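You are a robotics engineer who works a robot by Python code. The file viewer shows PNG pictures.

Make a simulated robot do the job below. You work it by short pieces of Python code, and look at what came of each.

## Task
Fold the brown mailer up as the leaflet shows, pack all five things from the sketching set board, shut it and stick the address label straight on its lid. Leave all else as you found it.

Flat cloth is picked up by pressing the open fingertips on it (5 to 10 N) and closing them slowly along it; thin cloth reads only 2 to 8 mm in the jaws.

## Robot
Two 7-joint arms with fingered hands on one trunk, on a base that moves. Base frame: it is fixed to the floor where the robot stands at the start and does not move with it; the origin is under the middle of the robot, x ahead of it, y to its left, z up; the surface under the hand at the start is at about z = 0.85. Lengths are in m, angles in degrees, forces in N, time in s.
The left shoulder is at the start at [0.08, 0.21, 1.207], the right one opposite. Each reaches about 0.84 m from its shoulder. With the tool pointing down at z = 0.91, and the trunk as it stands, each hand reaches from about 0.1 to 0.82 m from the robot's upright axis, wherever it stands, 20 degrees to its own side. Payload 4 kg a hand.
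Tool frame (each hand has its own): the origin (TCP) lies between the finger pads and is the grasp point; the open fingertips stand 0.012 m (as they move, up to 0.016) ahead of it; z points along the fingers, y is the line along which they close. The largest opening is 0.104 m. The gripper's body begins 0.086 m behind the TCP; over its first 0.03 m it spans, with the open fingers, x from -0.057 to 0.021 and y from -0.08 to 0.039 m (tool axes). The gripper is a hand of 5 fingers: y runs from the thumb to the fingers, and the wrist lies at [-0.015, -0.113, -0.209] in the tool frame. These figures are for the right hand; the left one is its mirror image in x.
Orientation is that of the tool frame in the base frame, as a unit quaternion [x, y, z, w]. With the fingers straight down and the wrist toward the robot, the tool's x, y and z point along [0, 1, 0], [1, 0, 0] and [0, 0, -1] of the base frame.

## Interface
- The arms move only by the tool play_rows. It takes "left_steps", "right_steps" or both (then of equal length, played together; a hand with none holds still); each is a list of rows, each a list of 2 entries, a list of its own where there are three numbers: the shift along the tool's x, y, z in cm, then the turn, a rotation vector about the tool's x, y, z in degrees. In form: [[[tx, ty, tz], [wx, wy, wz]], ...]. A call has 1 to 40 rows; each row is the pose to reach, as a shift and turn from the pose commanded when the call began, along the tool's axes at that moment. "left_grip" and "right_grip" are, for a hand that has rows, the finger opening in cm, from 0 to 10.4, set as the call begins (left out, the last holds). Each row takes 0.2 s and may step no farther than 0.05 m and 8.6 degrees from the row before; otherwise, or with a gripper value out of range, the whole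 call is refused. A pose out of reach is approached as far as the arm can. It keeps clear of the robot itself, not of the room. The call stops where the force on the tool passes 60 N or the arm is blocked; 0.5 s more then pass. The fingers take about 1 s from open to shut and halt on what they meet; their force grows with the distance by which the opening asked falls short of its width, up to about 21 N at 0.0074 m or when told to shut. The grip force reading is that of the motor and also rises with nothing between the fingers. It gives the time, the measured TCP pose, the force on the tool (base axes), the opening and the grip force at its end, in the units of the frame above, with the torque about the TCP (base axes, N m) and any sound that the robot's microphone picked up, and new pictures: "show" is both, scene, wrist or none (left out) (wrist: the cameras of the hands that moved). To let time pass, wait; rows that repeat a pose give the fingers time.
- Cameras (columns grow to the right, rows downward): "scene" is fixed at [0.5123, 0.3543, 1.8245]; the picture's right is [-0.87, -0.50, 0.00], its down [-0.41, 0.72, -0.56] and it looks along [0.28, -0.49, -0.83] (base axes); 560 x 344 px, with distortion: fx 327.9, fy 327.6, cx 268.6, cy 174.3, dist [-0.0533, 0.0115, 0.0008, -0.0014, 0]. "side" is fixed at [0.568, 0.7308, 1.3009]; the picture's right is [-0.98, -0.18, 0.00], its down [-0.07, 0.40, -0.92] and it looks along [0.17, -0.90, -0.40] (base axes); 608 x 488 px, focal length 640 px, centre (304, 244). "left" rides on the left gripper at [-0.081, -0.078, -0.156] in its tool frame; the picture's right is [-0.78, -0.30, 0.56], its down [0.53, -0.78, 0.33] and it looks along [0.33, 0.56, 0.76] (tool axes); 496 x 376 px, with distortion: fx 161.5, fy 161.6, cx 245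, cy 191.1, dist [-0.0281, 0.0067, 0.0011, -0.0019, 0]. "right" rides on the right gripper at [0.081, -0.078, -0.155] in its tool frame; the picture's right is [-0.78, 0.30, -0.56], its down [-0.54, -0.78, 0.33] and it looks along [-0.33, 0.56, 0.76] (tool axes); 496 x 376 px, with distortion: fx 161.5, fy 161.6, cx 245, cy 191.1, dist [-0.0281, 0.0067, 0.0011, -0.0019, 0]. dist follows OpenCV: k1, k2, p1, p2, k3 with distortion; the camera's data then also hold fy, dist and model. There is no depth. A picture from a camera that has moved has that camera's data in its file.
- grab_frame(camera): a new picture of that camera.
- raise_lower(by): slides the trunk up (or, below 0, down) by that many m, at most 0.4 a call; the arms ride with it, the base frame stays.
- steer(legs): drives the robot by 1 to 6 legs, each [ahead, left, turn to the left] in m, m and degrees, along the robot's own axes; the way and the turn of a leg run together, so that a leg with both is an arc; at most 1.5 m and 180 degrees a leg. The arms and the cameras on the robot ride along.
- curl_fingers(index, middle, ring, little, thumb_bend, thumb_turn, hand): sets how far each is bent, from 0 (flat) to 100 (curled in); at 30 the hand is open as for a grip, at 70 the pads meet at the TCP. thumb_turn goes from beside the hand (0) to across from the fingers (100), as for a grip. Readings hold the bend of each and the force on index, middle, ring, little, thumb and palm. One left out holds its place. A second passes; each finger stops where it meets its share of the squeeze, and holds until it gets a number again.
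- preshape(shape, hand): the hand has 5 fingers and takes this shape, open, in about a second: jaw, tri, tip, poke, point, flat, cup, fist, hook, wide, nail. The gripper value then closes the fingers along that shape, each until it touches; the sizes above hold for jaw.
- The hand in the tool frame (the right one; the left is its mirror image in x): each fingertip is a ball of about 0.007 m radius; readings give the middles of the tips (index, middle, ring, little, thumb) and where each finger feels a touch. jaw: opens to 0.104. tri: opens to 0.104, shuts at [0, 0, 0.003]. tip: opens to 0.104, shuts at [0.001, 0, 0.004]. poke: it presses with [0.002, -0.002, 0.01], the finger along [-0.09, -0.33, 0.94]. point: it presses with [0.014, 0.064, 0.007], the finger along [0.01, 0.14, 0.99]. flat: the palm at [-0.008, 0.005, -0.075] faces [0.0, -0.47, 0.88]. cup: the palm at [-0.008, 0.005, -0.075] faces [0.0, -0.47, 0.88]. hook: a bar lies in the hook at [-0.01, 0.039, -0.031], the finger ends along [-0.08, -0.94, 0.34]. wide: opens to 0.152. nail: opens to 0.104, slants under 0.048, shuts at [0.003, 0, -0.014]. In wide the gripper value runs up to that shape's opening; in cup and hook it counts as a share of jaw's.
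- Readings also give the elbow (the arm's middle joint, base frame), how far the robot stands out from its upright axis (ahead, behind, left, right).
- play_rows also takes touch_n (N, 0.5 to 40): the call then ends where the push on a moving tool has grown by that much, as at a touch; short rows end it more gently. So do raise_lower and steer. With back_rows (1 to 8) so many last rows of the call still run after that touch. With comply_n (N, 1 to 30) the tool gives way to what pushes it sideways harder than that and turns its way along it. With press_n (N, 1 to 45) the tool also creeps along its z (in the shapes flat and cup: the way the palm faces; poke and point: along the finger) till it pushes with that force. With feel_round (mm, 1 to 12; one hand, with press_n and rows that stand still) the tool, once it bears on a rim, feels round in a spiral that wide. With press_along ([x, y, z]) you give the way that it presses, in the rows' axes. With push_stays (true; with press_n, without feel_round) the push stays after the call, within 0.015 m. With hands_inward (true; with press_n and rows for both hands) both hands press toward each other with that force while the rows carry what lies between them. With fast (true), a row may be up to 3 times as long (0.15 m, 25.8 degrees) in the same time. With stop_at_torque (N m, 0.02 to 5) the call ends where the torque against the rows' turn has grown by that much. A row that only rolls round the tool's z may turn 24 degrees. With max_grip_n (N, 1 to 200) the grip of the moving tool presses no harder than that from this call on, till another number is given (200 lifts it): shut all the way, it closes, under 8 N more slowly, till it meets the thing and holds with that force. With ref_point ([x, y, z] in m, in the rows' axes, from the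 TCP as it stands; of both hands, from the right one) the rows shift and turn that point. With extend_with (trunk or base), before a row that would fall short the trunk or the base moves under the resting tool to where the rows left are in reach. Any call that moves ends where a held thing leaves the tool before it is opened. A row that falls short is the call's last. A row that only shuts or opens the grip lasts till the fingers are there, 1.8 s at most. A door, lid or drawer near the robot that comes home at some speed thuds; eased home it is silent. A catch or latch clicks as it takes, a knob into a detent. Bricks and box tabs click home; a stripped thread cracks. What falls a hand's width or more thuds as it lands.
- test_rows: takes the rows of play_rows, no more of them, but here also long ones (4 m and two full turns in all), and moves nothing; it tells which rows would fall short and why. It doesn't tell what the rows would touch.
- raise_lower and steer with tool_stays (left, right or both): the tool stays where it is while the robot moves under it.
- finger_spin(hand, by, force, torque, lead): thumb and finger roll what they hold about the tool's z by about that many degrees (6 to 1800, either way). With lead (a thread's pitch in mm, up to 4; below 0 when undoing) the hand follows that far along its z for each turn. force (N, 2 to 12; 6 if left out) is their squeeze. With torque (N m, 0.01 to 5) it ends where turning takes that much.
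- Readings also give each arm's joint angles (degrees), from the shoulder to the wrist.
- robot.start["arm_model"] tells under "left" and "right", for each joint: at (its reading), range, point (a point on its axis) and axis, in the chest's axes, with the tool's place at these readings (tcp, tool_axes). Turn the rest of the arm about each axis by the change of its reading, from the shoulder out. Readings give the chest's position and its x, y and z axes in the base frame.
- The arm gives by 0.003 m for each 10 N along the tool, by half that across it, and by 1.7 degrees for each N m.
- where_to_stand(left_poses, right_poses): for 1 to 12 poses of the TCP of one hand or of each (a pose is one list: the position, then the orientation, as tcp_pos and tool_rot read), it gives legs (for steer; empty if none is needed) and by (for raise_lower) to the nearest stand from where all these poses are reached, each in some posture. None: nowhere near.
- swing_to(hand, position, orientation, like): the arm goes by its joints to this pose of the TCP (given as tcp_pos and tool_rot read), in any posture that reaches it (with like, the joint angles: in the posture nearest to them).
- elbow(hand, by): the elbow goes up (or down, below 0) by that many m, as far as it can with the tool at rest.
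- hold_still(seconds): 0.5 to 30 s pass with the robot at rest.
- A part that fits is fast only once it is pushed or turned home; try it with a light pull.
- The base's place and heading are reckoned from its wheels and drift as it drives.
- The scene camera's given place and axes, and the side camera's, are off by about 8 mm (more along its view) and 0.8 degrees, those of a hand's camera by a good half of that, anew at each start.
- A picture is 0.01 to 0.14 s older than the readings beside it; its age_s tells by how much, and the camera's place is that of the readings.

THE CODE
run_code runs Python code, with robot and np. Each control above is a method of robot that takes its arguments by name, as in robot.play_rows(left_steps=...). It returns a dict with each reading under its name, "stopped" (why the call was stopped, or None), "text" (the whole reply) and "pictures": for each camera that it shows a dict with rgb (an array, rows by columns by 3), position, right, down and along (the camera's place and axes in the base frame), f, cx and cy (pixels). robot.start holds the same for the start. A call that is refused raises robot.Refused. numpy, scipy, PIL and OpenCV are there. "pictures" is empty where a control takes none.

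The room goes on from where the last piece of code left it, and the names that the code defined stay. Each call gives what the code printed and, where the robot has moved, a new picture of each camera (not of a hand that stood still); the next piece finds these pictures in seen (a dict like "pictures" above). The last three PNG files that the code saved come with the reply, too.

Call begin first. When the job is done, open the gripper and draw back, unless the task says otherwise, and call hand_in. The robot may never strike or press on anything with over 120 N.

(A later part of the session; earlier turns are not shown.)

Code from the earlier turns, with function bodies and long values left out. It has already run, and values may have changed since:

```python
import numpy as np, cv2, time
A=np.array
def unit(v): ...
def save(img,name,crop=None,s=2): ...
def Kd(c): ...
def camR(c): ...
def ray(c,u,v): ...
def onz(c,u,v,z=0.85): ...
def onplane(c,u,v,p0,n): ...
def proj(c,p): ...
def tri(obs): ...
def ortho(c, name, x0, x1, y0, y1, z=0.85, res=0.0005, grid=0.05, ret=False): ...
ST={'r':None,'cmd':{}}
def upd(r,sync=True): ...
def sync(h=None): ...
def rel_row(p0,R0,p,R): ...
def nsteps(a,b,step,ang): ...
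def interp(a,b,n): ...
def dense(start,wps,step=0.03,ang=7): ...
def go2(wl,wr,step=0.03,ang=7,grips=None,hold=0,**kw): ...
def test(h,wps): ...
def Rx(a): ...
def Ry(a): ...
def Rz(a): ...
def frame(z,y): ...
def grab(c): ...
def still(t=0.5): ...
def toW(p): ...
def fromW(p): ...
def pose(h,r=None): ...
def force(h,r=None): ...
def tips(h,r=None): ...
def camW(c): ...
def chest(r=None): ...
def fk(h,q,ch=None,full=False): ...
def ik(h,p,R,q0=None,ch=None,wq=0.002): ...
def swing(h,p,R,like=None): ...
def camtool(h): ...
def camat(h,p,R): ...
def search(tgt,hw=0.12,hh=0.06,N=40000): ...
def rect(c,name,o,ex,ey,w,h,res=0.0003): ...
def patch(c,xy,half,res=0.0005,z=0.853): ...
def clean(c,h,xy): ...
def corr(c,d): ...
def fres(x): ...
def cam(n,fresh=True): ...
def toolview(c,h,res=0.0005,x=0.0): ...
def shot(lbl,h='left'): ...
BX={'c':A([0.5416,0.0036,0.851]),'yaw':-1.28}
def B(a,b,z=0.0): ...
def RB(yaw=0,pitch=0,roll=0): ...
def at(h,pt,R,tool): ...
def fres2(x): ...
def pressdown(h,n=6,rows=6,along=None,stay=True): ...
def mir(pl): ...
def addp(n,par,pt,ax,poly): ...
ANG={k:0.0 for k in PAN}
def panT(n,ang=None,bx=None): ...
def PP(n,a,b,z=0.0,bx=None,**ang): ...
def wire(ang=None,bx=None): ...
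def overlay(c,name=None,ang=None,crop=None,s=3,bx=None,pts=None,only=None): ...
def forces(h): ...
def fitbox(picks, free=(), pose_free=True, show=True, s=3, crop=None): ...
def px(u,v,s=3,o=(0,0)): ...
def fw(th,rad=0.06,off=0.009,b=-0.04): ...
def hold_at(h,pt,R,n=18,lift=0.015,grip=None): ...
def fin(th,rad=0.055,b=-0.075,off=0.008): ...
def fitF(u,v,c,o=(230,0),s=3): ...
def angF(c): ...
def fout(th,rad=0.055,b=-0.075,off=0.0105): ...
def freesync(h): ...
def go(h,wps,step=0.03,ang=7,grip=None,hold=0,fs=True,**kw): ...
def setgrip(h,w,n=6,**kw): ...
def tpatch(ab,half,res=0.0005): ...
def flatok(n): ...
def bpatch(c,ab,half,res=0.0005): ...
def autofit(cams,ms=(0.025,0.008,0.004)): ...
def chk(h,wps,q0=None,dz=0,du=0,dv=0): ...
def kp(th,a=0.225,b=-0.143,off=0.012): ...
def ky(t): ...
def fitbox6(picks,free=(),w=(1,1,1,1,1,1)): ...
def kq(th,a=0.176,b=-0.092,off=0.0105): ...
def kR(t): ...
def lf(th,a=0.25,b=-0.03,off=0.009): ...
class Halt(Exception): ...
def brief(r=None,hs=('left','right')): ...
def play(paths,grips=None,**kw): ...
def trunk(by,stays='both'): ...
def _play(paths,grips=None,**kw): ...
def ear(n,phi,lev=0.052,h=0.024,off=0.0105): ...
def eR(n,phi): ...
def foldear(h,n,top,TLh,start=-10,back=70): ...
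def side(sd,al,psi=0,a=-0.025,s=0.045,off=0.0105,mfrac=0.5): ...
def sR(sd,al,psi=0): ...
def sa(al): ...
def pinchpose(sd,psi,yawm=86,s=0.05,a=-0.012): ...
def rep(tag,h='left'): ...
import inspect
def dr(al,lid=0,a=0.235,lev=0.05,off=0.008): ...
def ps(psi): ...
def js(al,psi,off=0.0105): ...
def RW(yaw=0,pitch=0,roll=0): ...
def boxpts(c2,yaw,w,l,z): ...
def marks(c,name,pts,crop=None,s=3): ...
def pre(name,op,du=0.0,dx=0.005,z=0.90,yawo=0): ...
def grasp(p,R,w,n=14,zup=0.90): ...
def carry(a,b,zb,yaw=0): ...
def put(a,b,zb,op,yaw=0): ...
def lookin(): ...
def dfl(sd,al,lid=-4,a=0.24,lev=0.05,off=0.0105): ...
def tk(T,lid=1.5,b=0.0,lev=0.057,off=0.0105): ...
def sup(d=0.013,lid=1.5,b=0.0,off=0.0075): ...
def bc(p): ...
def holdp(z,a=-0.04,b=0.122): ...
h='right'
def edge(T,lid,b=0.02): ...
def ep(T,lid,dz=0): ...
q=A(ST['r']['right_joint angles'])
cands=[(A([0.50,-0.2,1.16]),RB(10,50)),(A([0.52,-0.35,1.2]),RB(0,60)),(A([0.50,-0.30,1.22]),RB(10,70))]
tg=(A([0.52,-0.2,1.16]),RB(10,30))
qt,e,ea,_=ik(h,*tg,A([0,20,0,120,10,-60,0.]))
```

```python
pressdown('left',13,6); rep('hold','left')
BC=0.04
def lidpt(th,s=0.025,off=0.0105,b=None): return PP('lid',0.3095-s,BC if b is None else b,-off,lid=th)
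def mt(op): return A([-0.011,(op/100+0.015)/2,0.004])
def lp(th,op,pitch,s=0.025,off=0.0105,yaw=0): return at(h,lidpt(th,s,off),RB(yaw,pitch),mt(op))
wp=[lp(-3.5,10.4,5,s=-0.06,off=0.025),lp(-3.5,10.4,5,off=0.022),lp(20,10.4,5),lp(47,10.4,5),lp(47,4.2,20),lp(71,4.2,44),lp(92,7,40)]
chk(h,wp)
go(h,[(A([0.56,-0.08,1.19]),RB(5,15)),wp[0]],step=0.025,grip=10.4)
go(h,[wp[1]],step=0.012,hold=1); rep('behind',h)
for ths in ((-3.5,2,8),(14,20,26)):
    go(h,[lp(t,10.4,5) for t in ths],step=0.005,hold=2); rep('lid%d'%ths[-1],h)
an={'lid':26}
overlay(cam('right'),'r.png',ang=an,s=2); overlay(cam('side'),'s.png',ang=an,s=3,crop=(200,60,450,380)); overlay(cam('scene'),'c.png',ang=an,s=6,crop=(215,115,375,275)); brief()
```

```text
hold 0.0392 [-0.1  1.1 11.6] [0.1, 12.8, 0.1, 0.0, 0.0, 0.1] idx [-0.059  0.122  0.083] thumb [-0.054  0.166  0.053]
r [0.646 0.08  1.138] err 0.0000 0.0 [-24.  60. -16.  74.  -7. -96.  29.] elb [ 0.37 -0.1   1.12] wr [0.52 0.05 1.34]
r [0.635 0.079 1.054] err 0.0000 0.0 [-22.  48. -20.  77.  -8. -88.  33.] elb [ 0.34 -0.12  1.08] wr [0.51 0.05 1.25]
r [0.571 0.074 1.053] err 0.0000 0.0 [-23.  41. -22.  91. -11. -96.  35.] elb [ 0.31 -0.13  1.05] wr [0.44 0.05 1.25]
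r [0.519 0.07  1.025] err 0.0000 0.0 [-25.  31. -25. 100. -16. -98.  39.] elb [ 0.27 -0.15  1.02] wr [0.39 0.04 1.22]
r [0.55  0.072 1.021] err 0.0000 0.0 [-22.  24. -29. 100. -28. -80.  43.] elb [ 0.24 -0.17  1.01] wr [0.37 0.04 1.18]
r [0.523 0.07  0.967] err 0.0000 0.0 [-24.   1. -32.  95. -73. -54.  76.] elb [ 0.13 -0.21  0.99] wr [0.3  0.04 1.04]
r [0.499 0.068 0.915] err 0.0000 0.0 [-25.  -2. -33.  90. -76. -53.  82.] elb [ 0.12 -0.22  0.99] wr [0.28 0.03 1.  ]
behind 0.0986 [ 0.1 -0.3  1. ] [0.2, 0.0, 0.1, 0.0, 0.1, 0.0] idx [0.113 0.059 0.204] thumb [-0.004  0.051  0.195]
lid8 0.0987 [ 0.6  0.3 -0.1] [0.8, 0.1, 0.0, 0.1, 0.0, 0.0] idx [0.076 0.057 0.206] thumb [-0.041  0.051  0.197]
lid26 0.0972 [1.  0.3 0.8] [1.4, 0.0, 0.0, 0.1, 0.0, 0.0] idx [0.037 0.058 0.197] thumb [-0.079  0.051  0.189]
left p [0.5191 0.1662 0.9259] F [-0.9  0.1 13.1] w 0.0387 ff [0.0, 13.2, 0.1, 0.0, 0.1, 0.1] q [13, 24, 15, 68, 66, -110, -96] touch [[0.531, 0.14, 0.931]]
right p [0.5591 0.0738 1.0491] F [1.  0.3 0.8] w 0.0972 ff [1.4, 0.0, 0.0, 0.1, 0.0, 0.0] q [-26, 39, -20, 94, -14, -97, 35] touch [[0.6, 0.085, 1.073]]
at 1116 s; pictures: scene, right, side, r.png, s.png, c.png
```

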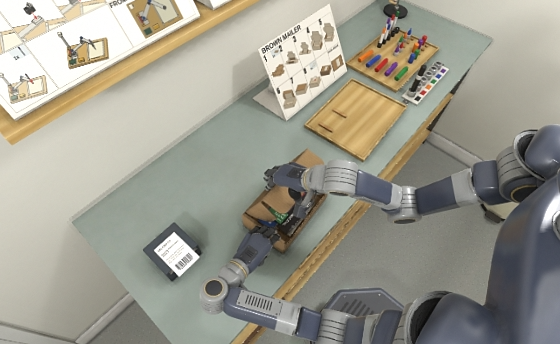

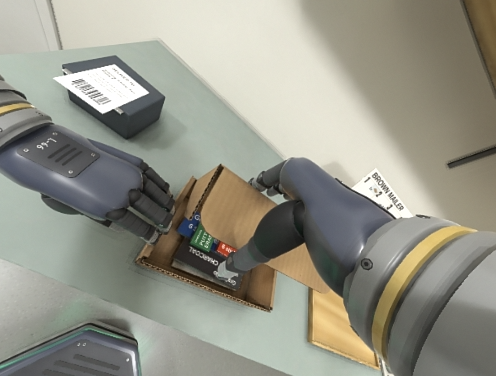

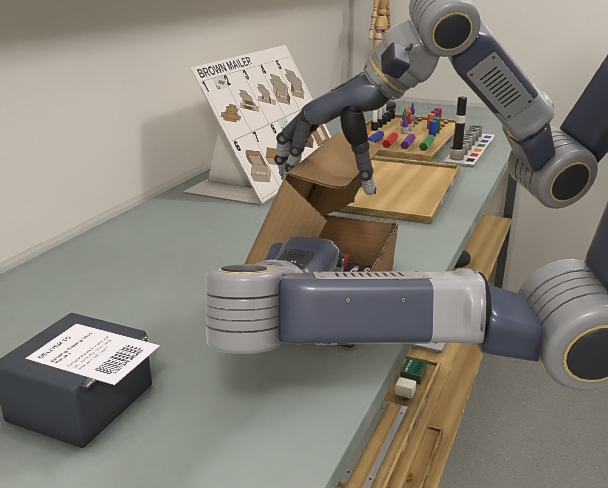

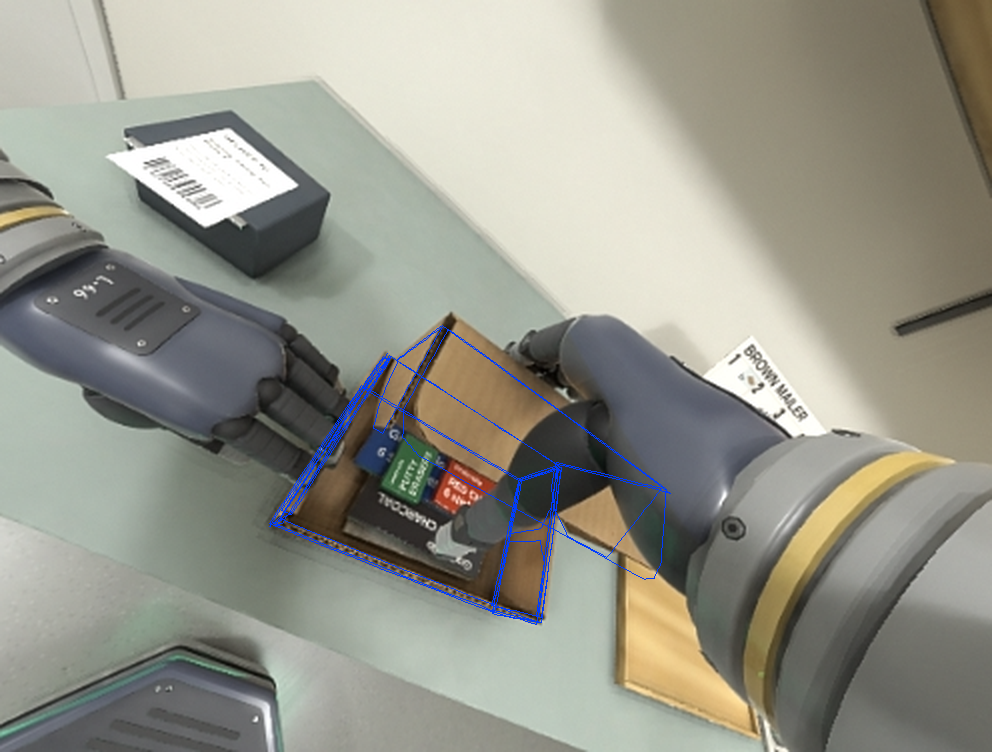

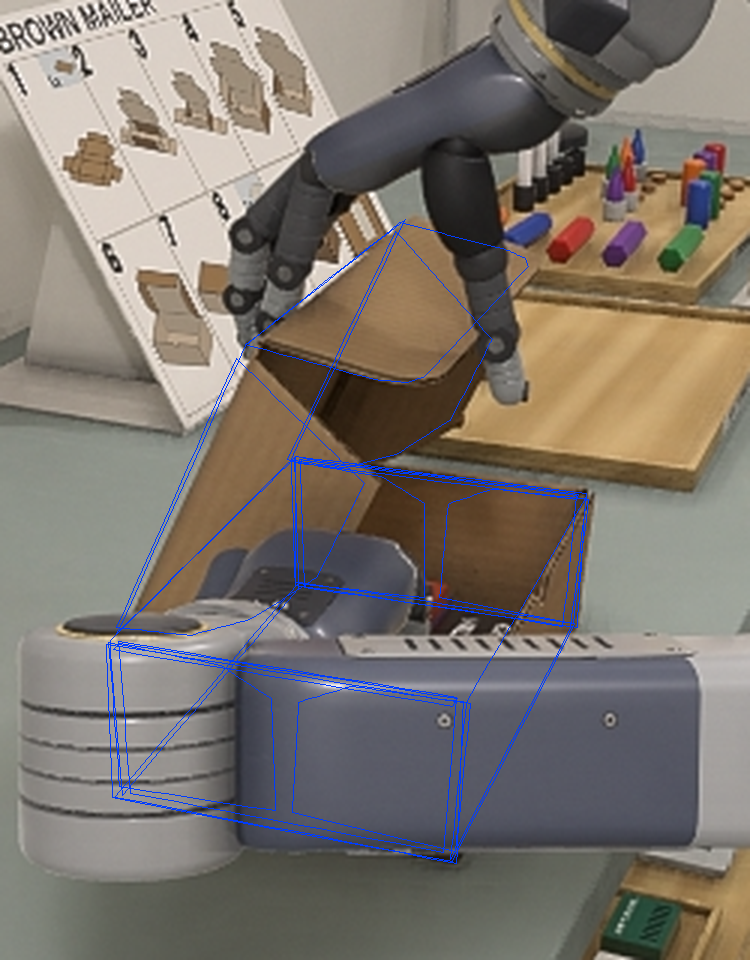

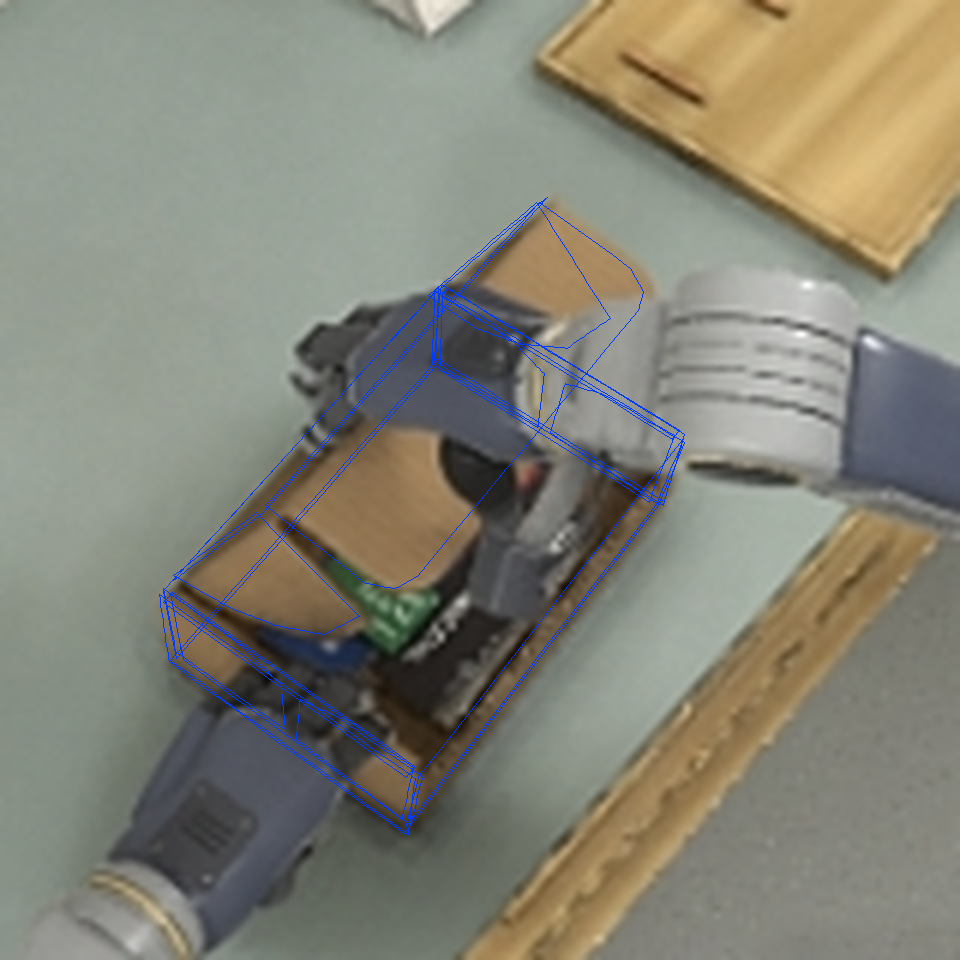

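```python
for ths in ((31,36),(41,46)):
    go(h,[lp(t,10.4,5) for t in ths],step=0.005,hold=2); rep('lid%d'%ths[-1],h); rep('   ','left')
def pinchlid(th,T,s=0.025,l=0.042,yaw=0):
    Fp=lidpt(th,s); Tp=PP('T',0.3095+l,BC,-0.0105,lid=th,T=T)
    d=(Fp-Tp)@Rz(BX['yaw']); pitch=np.degrees(np.arctan2(d[2],d[0])); op=(np.linalg.norm(d)-0.015)*100
    return at(h,Fp,RB(yaw,pitch),mt(op)),op,pitch
for T in (70,80,90,100,106): print(T,np.round(pinchlid(46,T)[1:],1))
an={'lid':47}
overlay(cam('right'),'r.png',ang=an,s=3,crop=(80,100,380,376)); overlay(cam('side'),'s.png',ang=an,s=3,crop=(200,60,450,380)); overlay(cam('left'),'l.png',ang=an,s=3,crop=(60,40,360,320)); brief()
```

```text
lid36 0.1031 [ 1.9 -0.5  1.1] [1.6, 0.1, 0.1, 0.0, 0.1, 0.1] idx [0.019 0.057 0.189] thumb [-0.098  0.051  0.18 ]
    0.0387 [-1.1  0.4 13.1] [0.0, 13.1, 0.0, 0.1, 0.1, 0.0] idx [-0.059  0.123  0.085] thumb [-0.054  0.167  0.054]
lid46 0.1029 [ 2.1 -0.   1. ] [1.3, 0.8, 0.0, 0.0, 0.1, 0.0] idx [0.    0.059 0.177] thumb [-0.116  0.052  0.168]
    0.0387 [-0.8  0.4 13.1] [0.0, 13.1, 0.0, 0.1, 0.0, 0.0] idx [-0.059  0.123  0.085] thumb [-0.054  0.167  0.054]
70 [ 5.1 -2.5]
80 [4.9 3.9]
90 [ 4.6 10.3]
100 [ 4.3 16.9]
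106 [ 4.1 20.9]
left p [0.5191 0.1662 0.9259] F [-0.8  0.4 13.1] w 0.0387 ff [0.0, 13.1, 0.0, 0.1, 0.0, 0.0] q [13, 24, 15, 68, 66, -110, -96] touch [[0.531, 0.139, 0.931]]
right p [0.5229 0.0712 1.0288] F [ 2.1 -0.   1. ] w 0.1029 ff [1.3, 0.8, 0.0, 0.0, 0.1, 0.0] q [-27, 32, -22, 100, -17, -98, 37] touch [[0.575, 0.082, 1.028], [0.578, 0.065, 1.026]]
at 1120 s; pictures: scene, right, side, r.png, s.png, l.png
```

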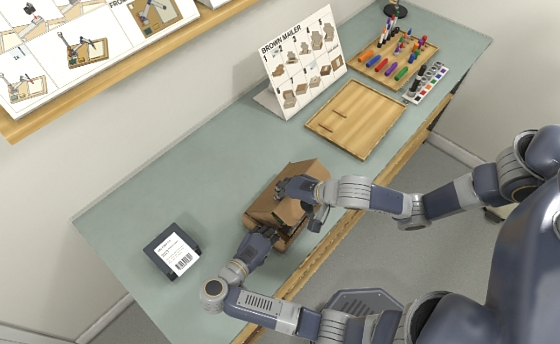

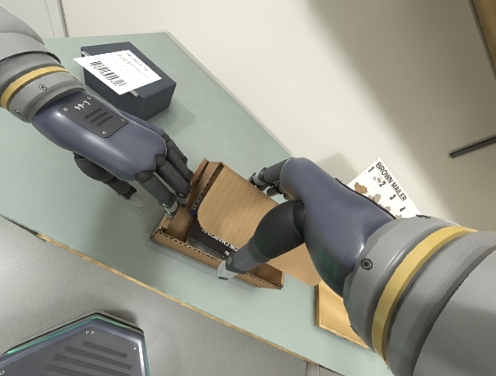

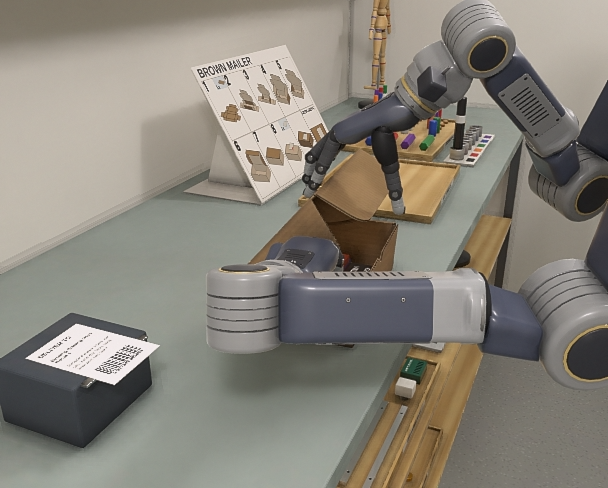

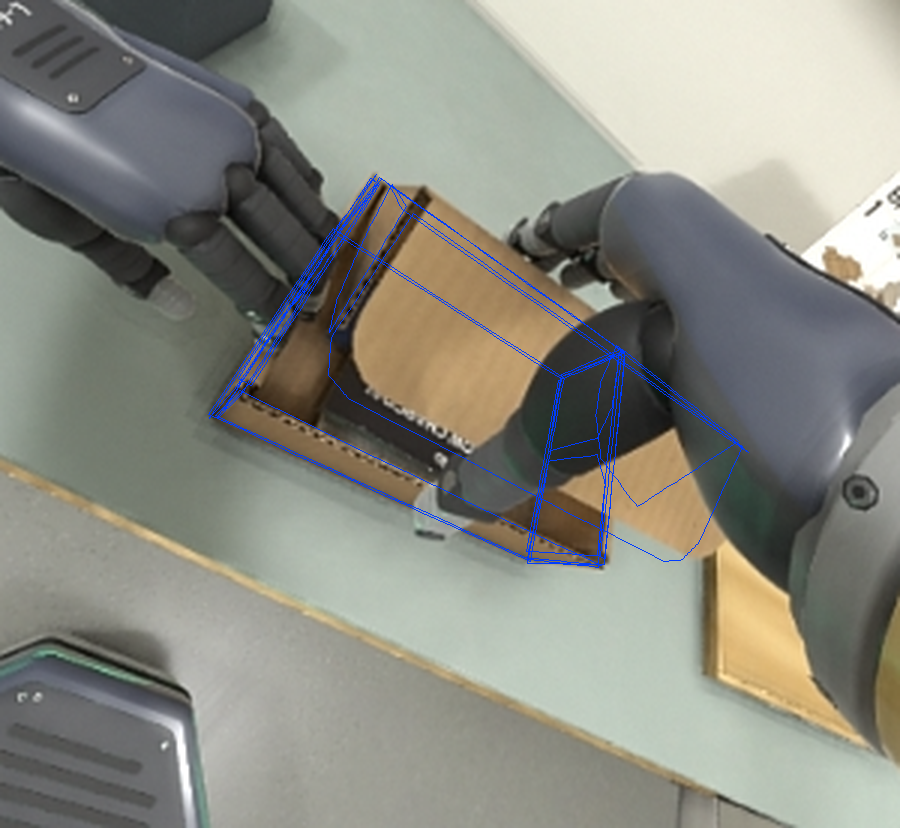

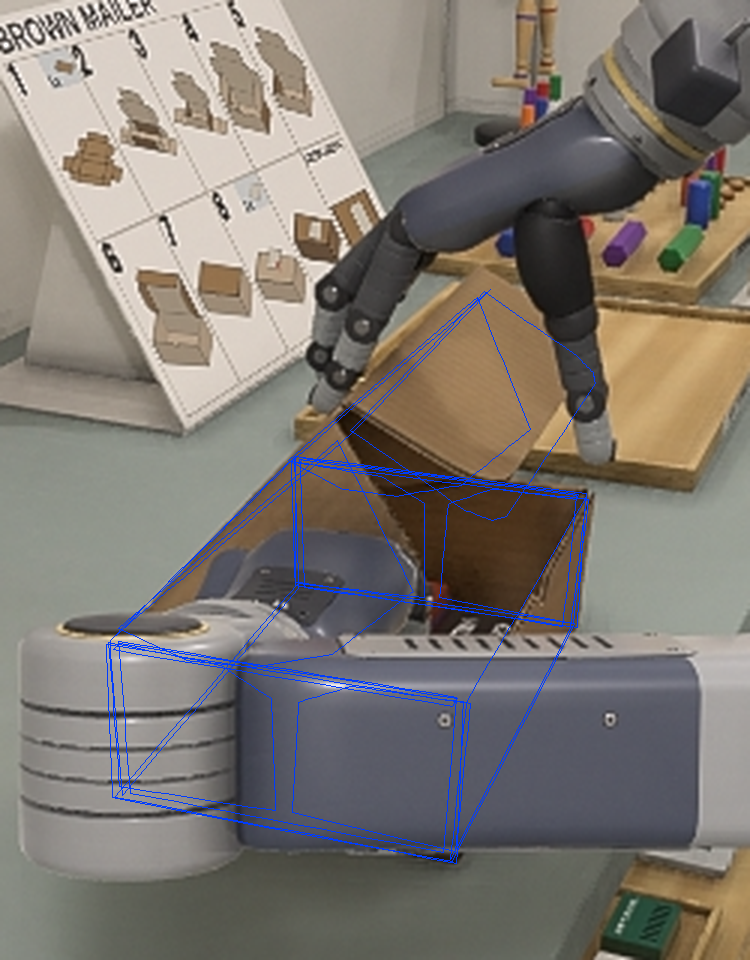

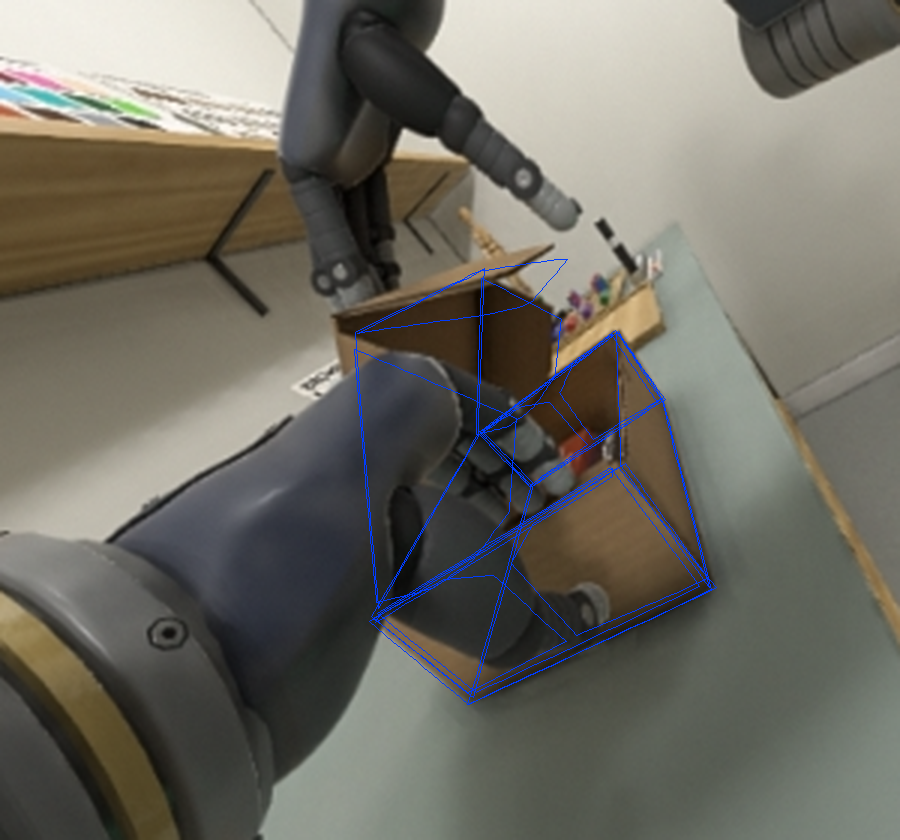

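```python
for op,pt in ((9,3),(7.7,1),(6.4,0),(5.3,-1)):
    go(h,[lp(46,op,pt)],step=0.004,ang=2,grip=op,hold=1); rep('op%.1f'%op,h)
for T in (80,90,98,105):
    ps_,op,pt=pinchlid(46,T)
    go(h,[ps_],step=0.003,ang=2,grip=round(float(op),1),hold=2); rep('T%d'%T,h)
an={'lid':46,'T':105}
overlay(cam('right'),'r.png',ang=an,s=3,crop=(80,100,380,376)); overlay(cam('side'),'s.png',ang=an,s=4,crop=(220,100,450,330)); overlay(cam('left'),'l.png',ang=an,s=4,crop=(130,60,330,260)); brief()
```

```text
op9.0 0.0947 [ 1.7 -0.2  0.9] [1.3, 0.2, 0.2, 0.1, 0.0, 0.0] idx [0.004 0.058 0.175] thumb [-0.097  0.052  0.168]
op7.7 0.0931 [-0.4  0.7  0.6] [1.3, 0.2, 0.1, 0.0, 0.7, 0.1] idx [0.008 0.059 0.175] thumb [-0.089  0.052  0.173]
op6.4 0.0918 [0.2 0.8 1.9] [0.9, 0.0, 0.3, 0.1, 1.0, 0.0] idx [0.014 0.059 0.175] thumb [-0.083  0.052  0.176]
op5.3 0.0911 [-0.7  0.2  1.8] [0.6, 0.0, 0.1, 0.0, 0.9, 0.1] idx [0.017 0.057 0.174] thumb [-0.078  0.051  0.177]
T80 0.0843 [ 0.1 -0.2  1.2] [0.9, 0.0, 0.4, 0.0, 1.3, 0.0] idx [0.018 0.057 0.177] thumb [-0.074  0.051  0.172]
T90 0.0717 [-0.3 -0.1  1.1] [1.3, 0.4, 0.2, 0.1, 1.6, 0.0] idx [0.012 0.058 0.179] thumb [-0.068  0.051  0.164]
T98 0.0566 [0.5 0.3 1.2] [1.8, 0.9, 0.1, 0.0, 2.4, 0.0] idx [0.008 0.058 0.18 ] thumb [-0.06   0.053  0.161]
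T105 0.051 [-0.5 -0.9  2.1] [2.5, 0.8, 0.0, 0.0, 3.0, 0.0] idx [0.006 0.058 0.178] thumb [-0.054  0.052  0.157]
left p [0.5202 0.1653 0.9261] F [-0.3  0.3 12.6] w 0.0388 ff [0.0, 12.7, 0.1, 0.0, 0.0, 0.1] q [13, 24, 15, 68, 66, -109, -96] touch [[0.532, 0.14, 0.932]]
right p [0.553  0.0733 1.0235] F [-0.5 -0.9  2.1] w 0.051 ff [2.5, 0.8, 0.0, 0.0, 3.0, 0.0] q [-25, 24, -26, 100, -29, -80, 42] touch [[0.581, 0.082, 1.028], [0.583, 0.065, 1.03], [0.532, 0.071, 1.007]]
at 1129 s; pictures: scene, right, side, r.png, s.png, l.png
```

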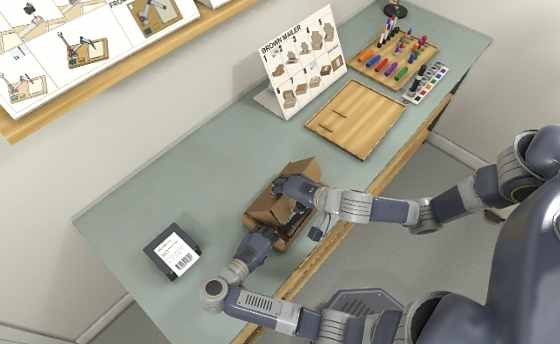

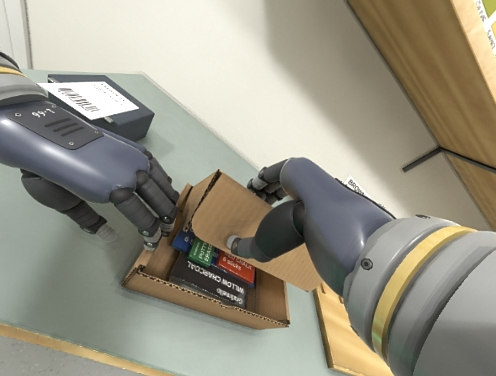

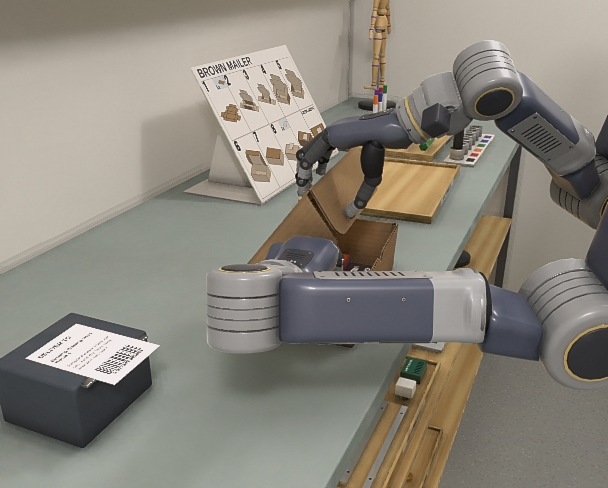

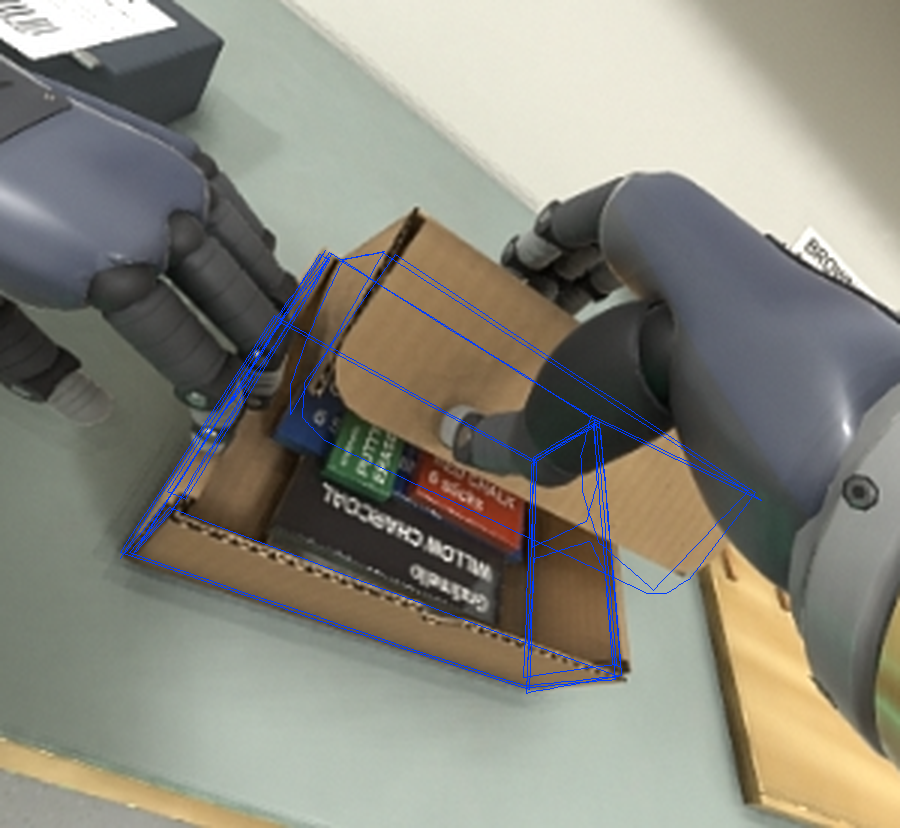

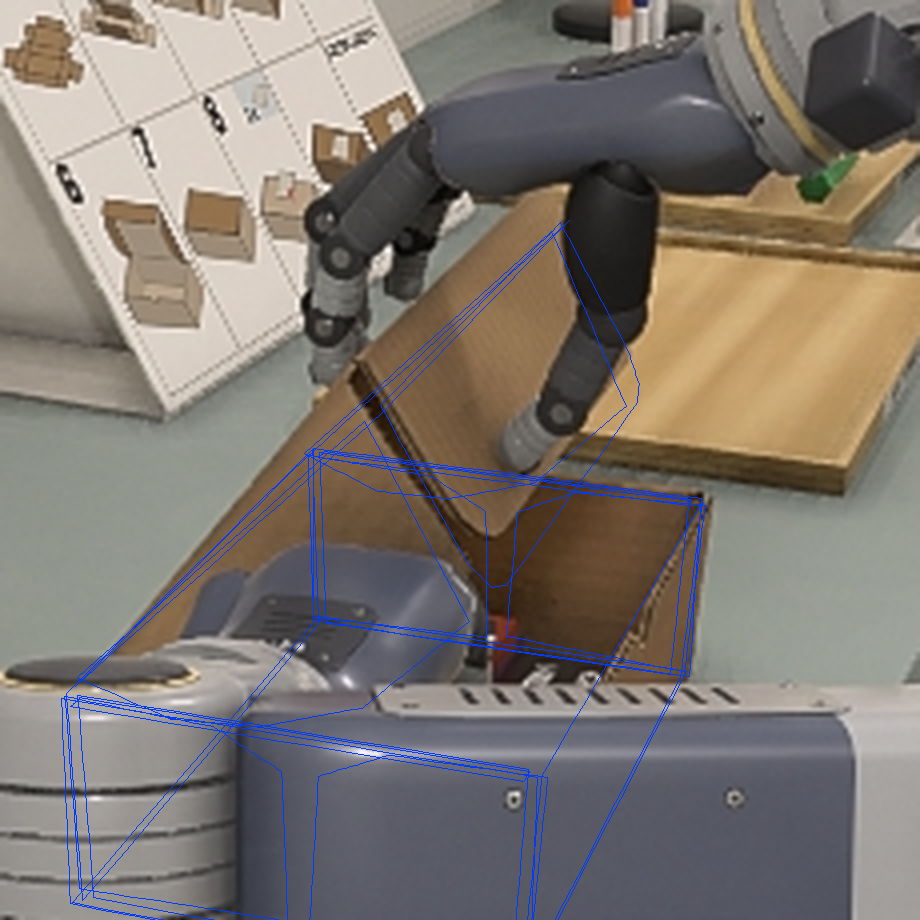

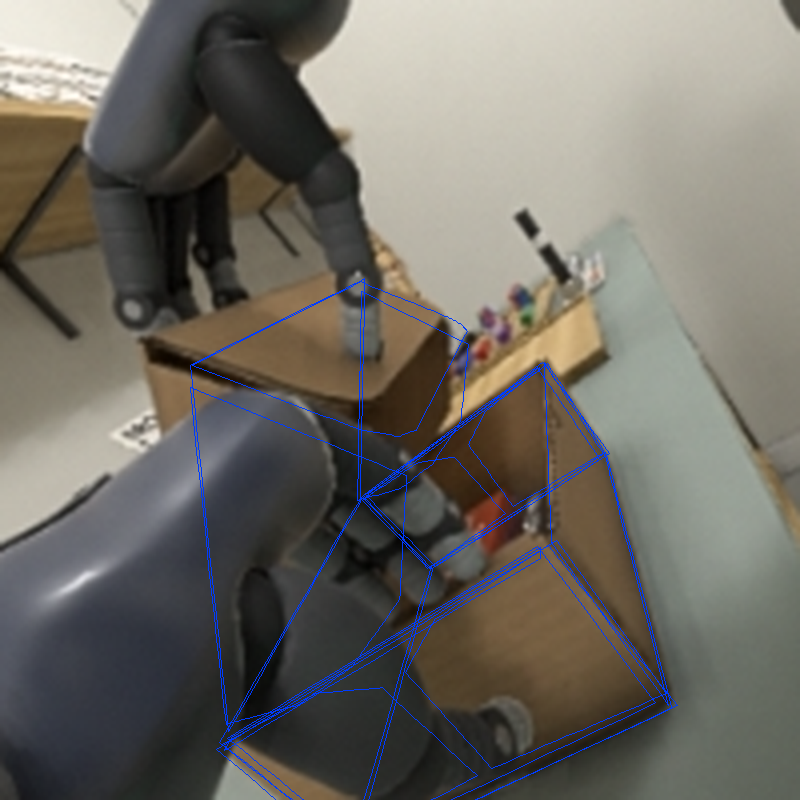

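```python
an={'lid':41.5,'T':104}
cr=cam('right',False) if False else cam('right'); cl=cam('left')
overlay(cr,'r.png',ang=an,s=4,crop=(140,130,340,330),only=['T','lid','F','DL']); overlay(cl,'l.png',ang=an,s=5,crop=(140,90,300,230),only=['T','lid','F','DR']); overlay(cam('side'),'s.png',ang=an,s=5,crop=(260,120,420,280),only=['T','lid','F','DL'])
print(ST['r']['right_grip_width'],ST['r']['right_finger forces'],[bc(t) for t in tips(h)])
```

```text
0.051 [2.5, 0.8, 0.0, 0.0, 3.0, 0.0] [array([0.006 , 0.0582, 0.1775]), array([0.0065, 0.0414, 0.1793]), array([0.0126, 0.024 , 0.1847]), array([-0.0037,  0.0097,  0.1921]), array([-0.0542,  0.0519,  0.157 ])]
at 1129 s; pictures: r.png, l.png, s.png
```

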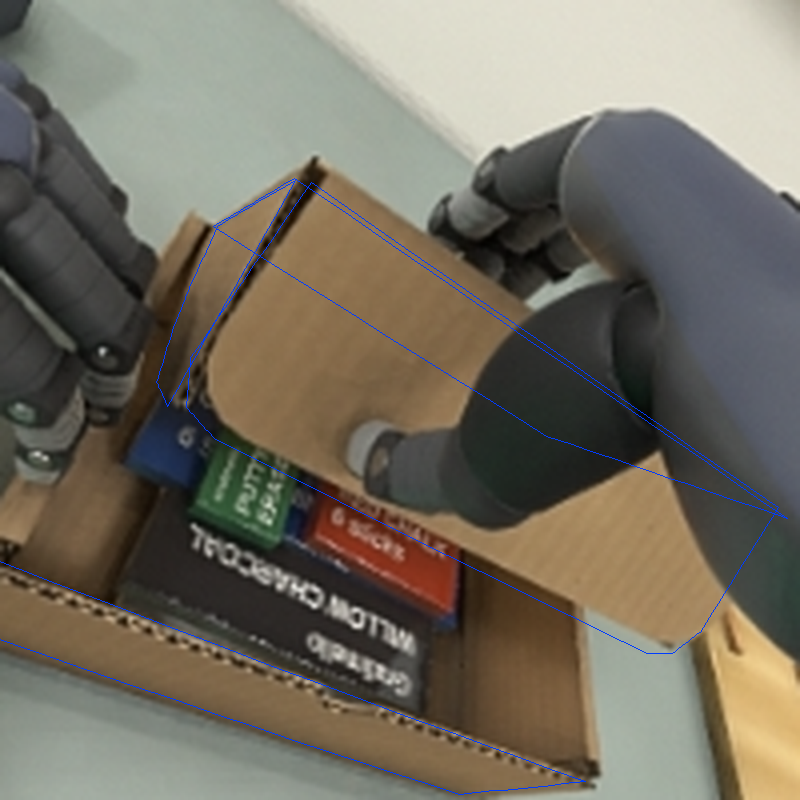

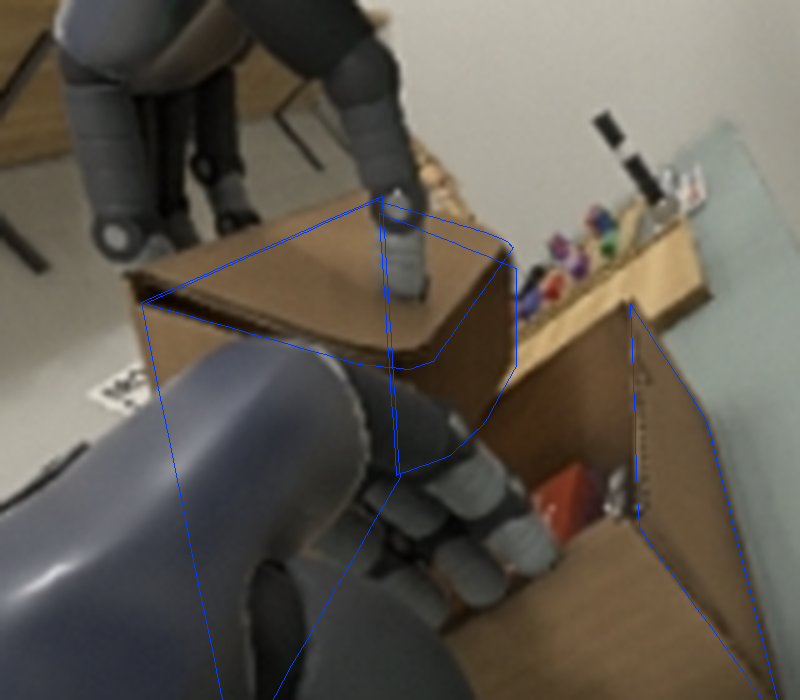

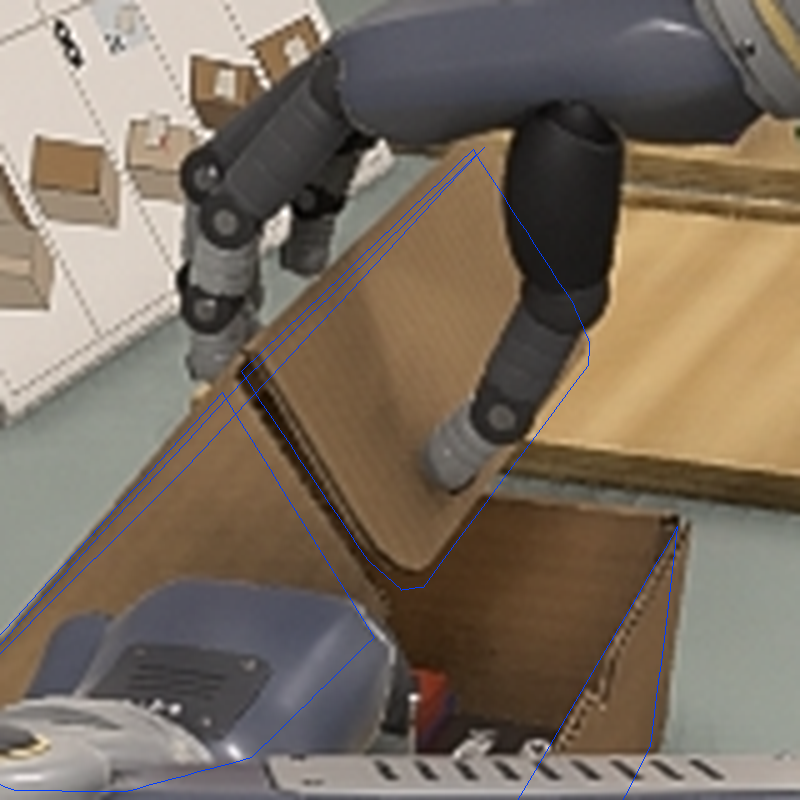

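```python
HNG=B(0.081,0,0.078); AX=Rz(BX['yaw'])@A([0,-1.,0])
from scipy.spatial.transform import Rotation as Rot
pc0,Rc0=ST['cmd'][h]; F0=B(0.006,0.041,0.179)
def roth(d,k=0.8):
    M=Rot.from_rotvec(AX*np.radians(d)).as_matrix(); M2=Rot.from_rotvec(AX*np.radians(d*k)).as_matrix()
    F=HNG+M@(F0-HNG)
    return (F+M2@(pc0-F0),M2@Rc0)
print(bc(roth(0)[0]),bc(roth(20)[0]))
first=True
for d in (6,12,17,21):
    go(h,[roth(d)],step=0.004,ang=2,hold=1,fs=False,**(dict(grip=3.5,max_grip_n=4) if first else {})); first=False; rep('d%d'%d,h)
an={'lid':62,'T':104}
cr=cam('right'); cl=cam('left')
overlay(cr,'r.png',ang=an,s=4,crop=(100,130,340,350),only=['T','lid','F']); overlay(cl,'l.png',ang=an,s=5,crop=(170,90,330,250),only=['T','lid','F']); overlay(cam('side'),'s.png',ang=an,s=5,crop=(280,150,440,310),only=['T','lid','F']); brief()
```

```text
[-0.0285  0.051   0.1686] [-0.0543  0.051   0.1277]
d6 0.047 [-0.3 -0.8  2.1] [1.8, 1.4, 0.0, 0.0, 2.9, 0.0] idx [-0.006  0.059  0.168] thumb [-0.06   0.053  0.145]
d12 0.0477 [-0.5  0.3  2.2] [1.7, 1.3, 0.0, 0.1, 2.2, 0.0] idx [-0.017  0.058  0.159] thumb [-0.068  0.054  0.13 ]
d17 0.0469 [-1.4 -0.   2.4] [1.7, 1.1, 0.0, 0.0, 2.9, 0.0] idx [-0.021  0.058  0.149] thumb [-0.071  0.053  0.117]
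d21 0.0461 [-1.   1.7  2.2] [1.9, 0.9, 0.0, 0.0, 2.5, 0.0] idx [-0.027  0.057  0.143] thumb [-0.076  0.05   0.108]
left p [0.5182 0.1664 0.926 ] F [-0.5 -0.  12.6] w 0.0389 ff [0.0, 12.5, 0.1, 0.0, 0.1, 0.1] q [13, 24, 15, 68, 66, -109, -96] touch [[0.529, 0.139, 0.931]]
right p [0.5257 0.0704 0.9808] F [-1.   1.7  2.2] w 0.0461 ff [1.9, 0.9, 0.0, 0.0, 2.5, 0.0] q [-25, 5, -32, 99, -59, -59, 63] touch [[0.55, 0.078, 0.993], [0.552, 0.061, 0.992], [0.513, 0.069, 0.959]]
at 1134 s; pictures: scene, right, side, r.png, l.png, s.png
```

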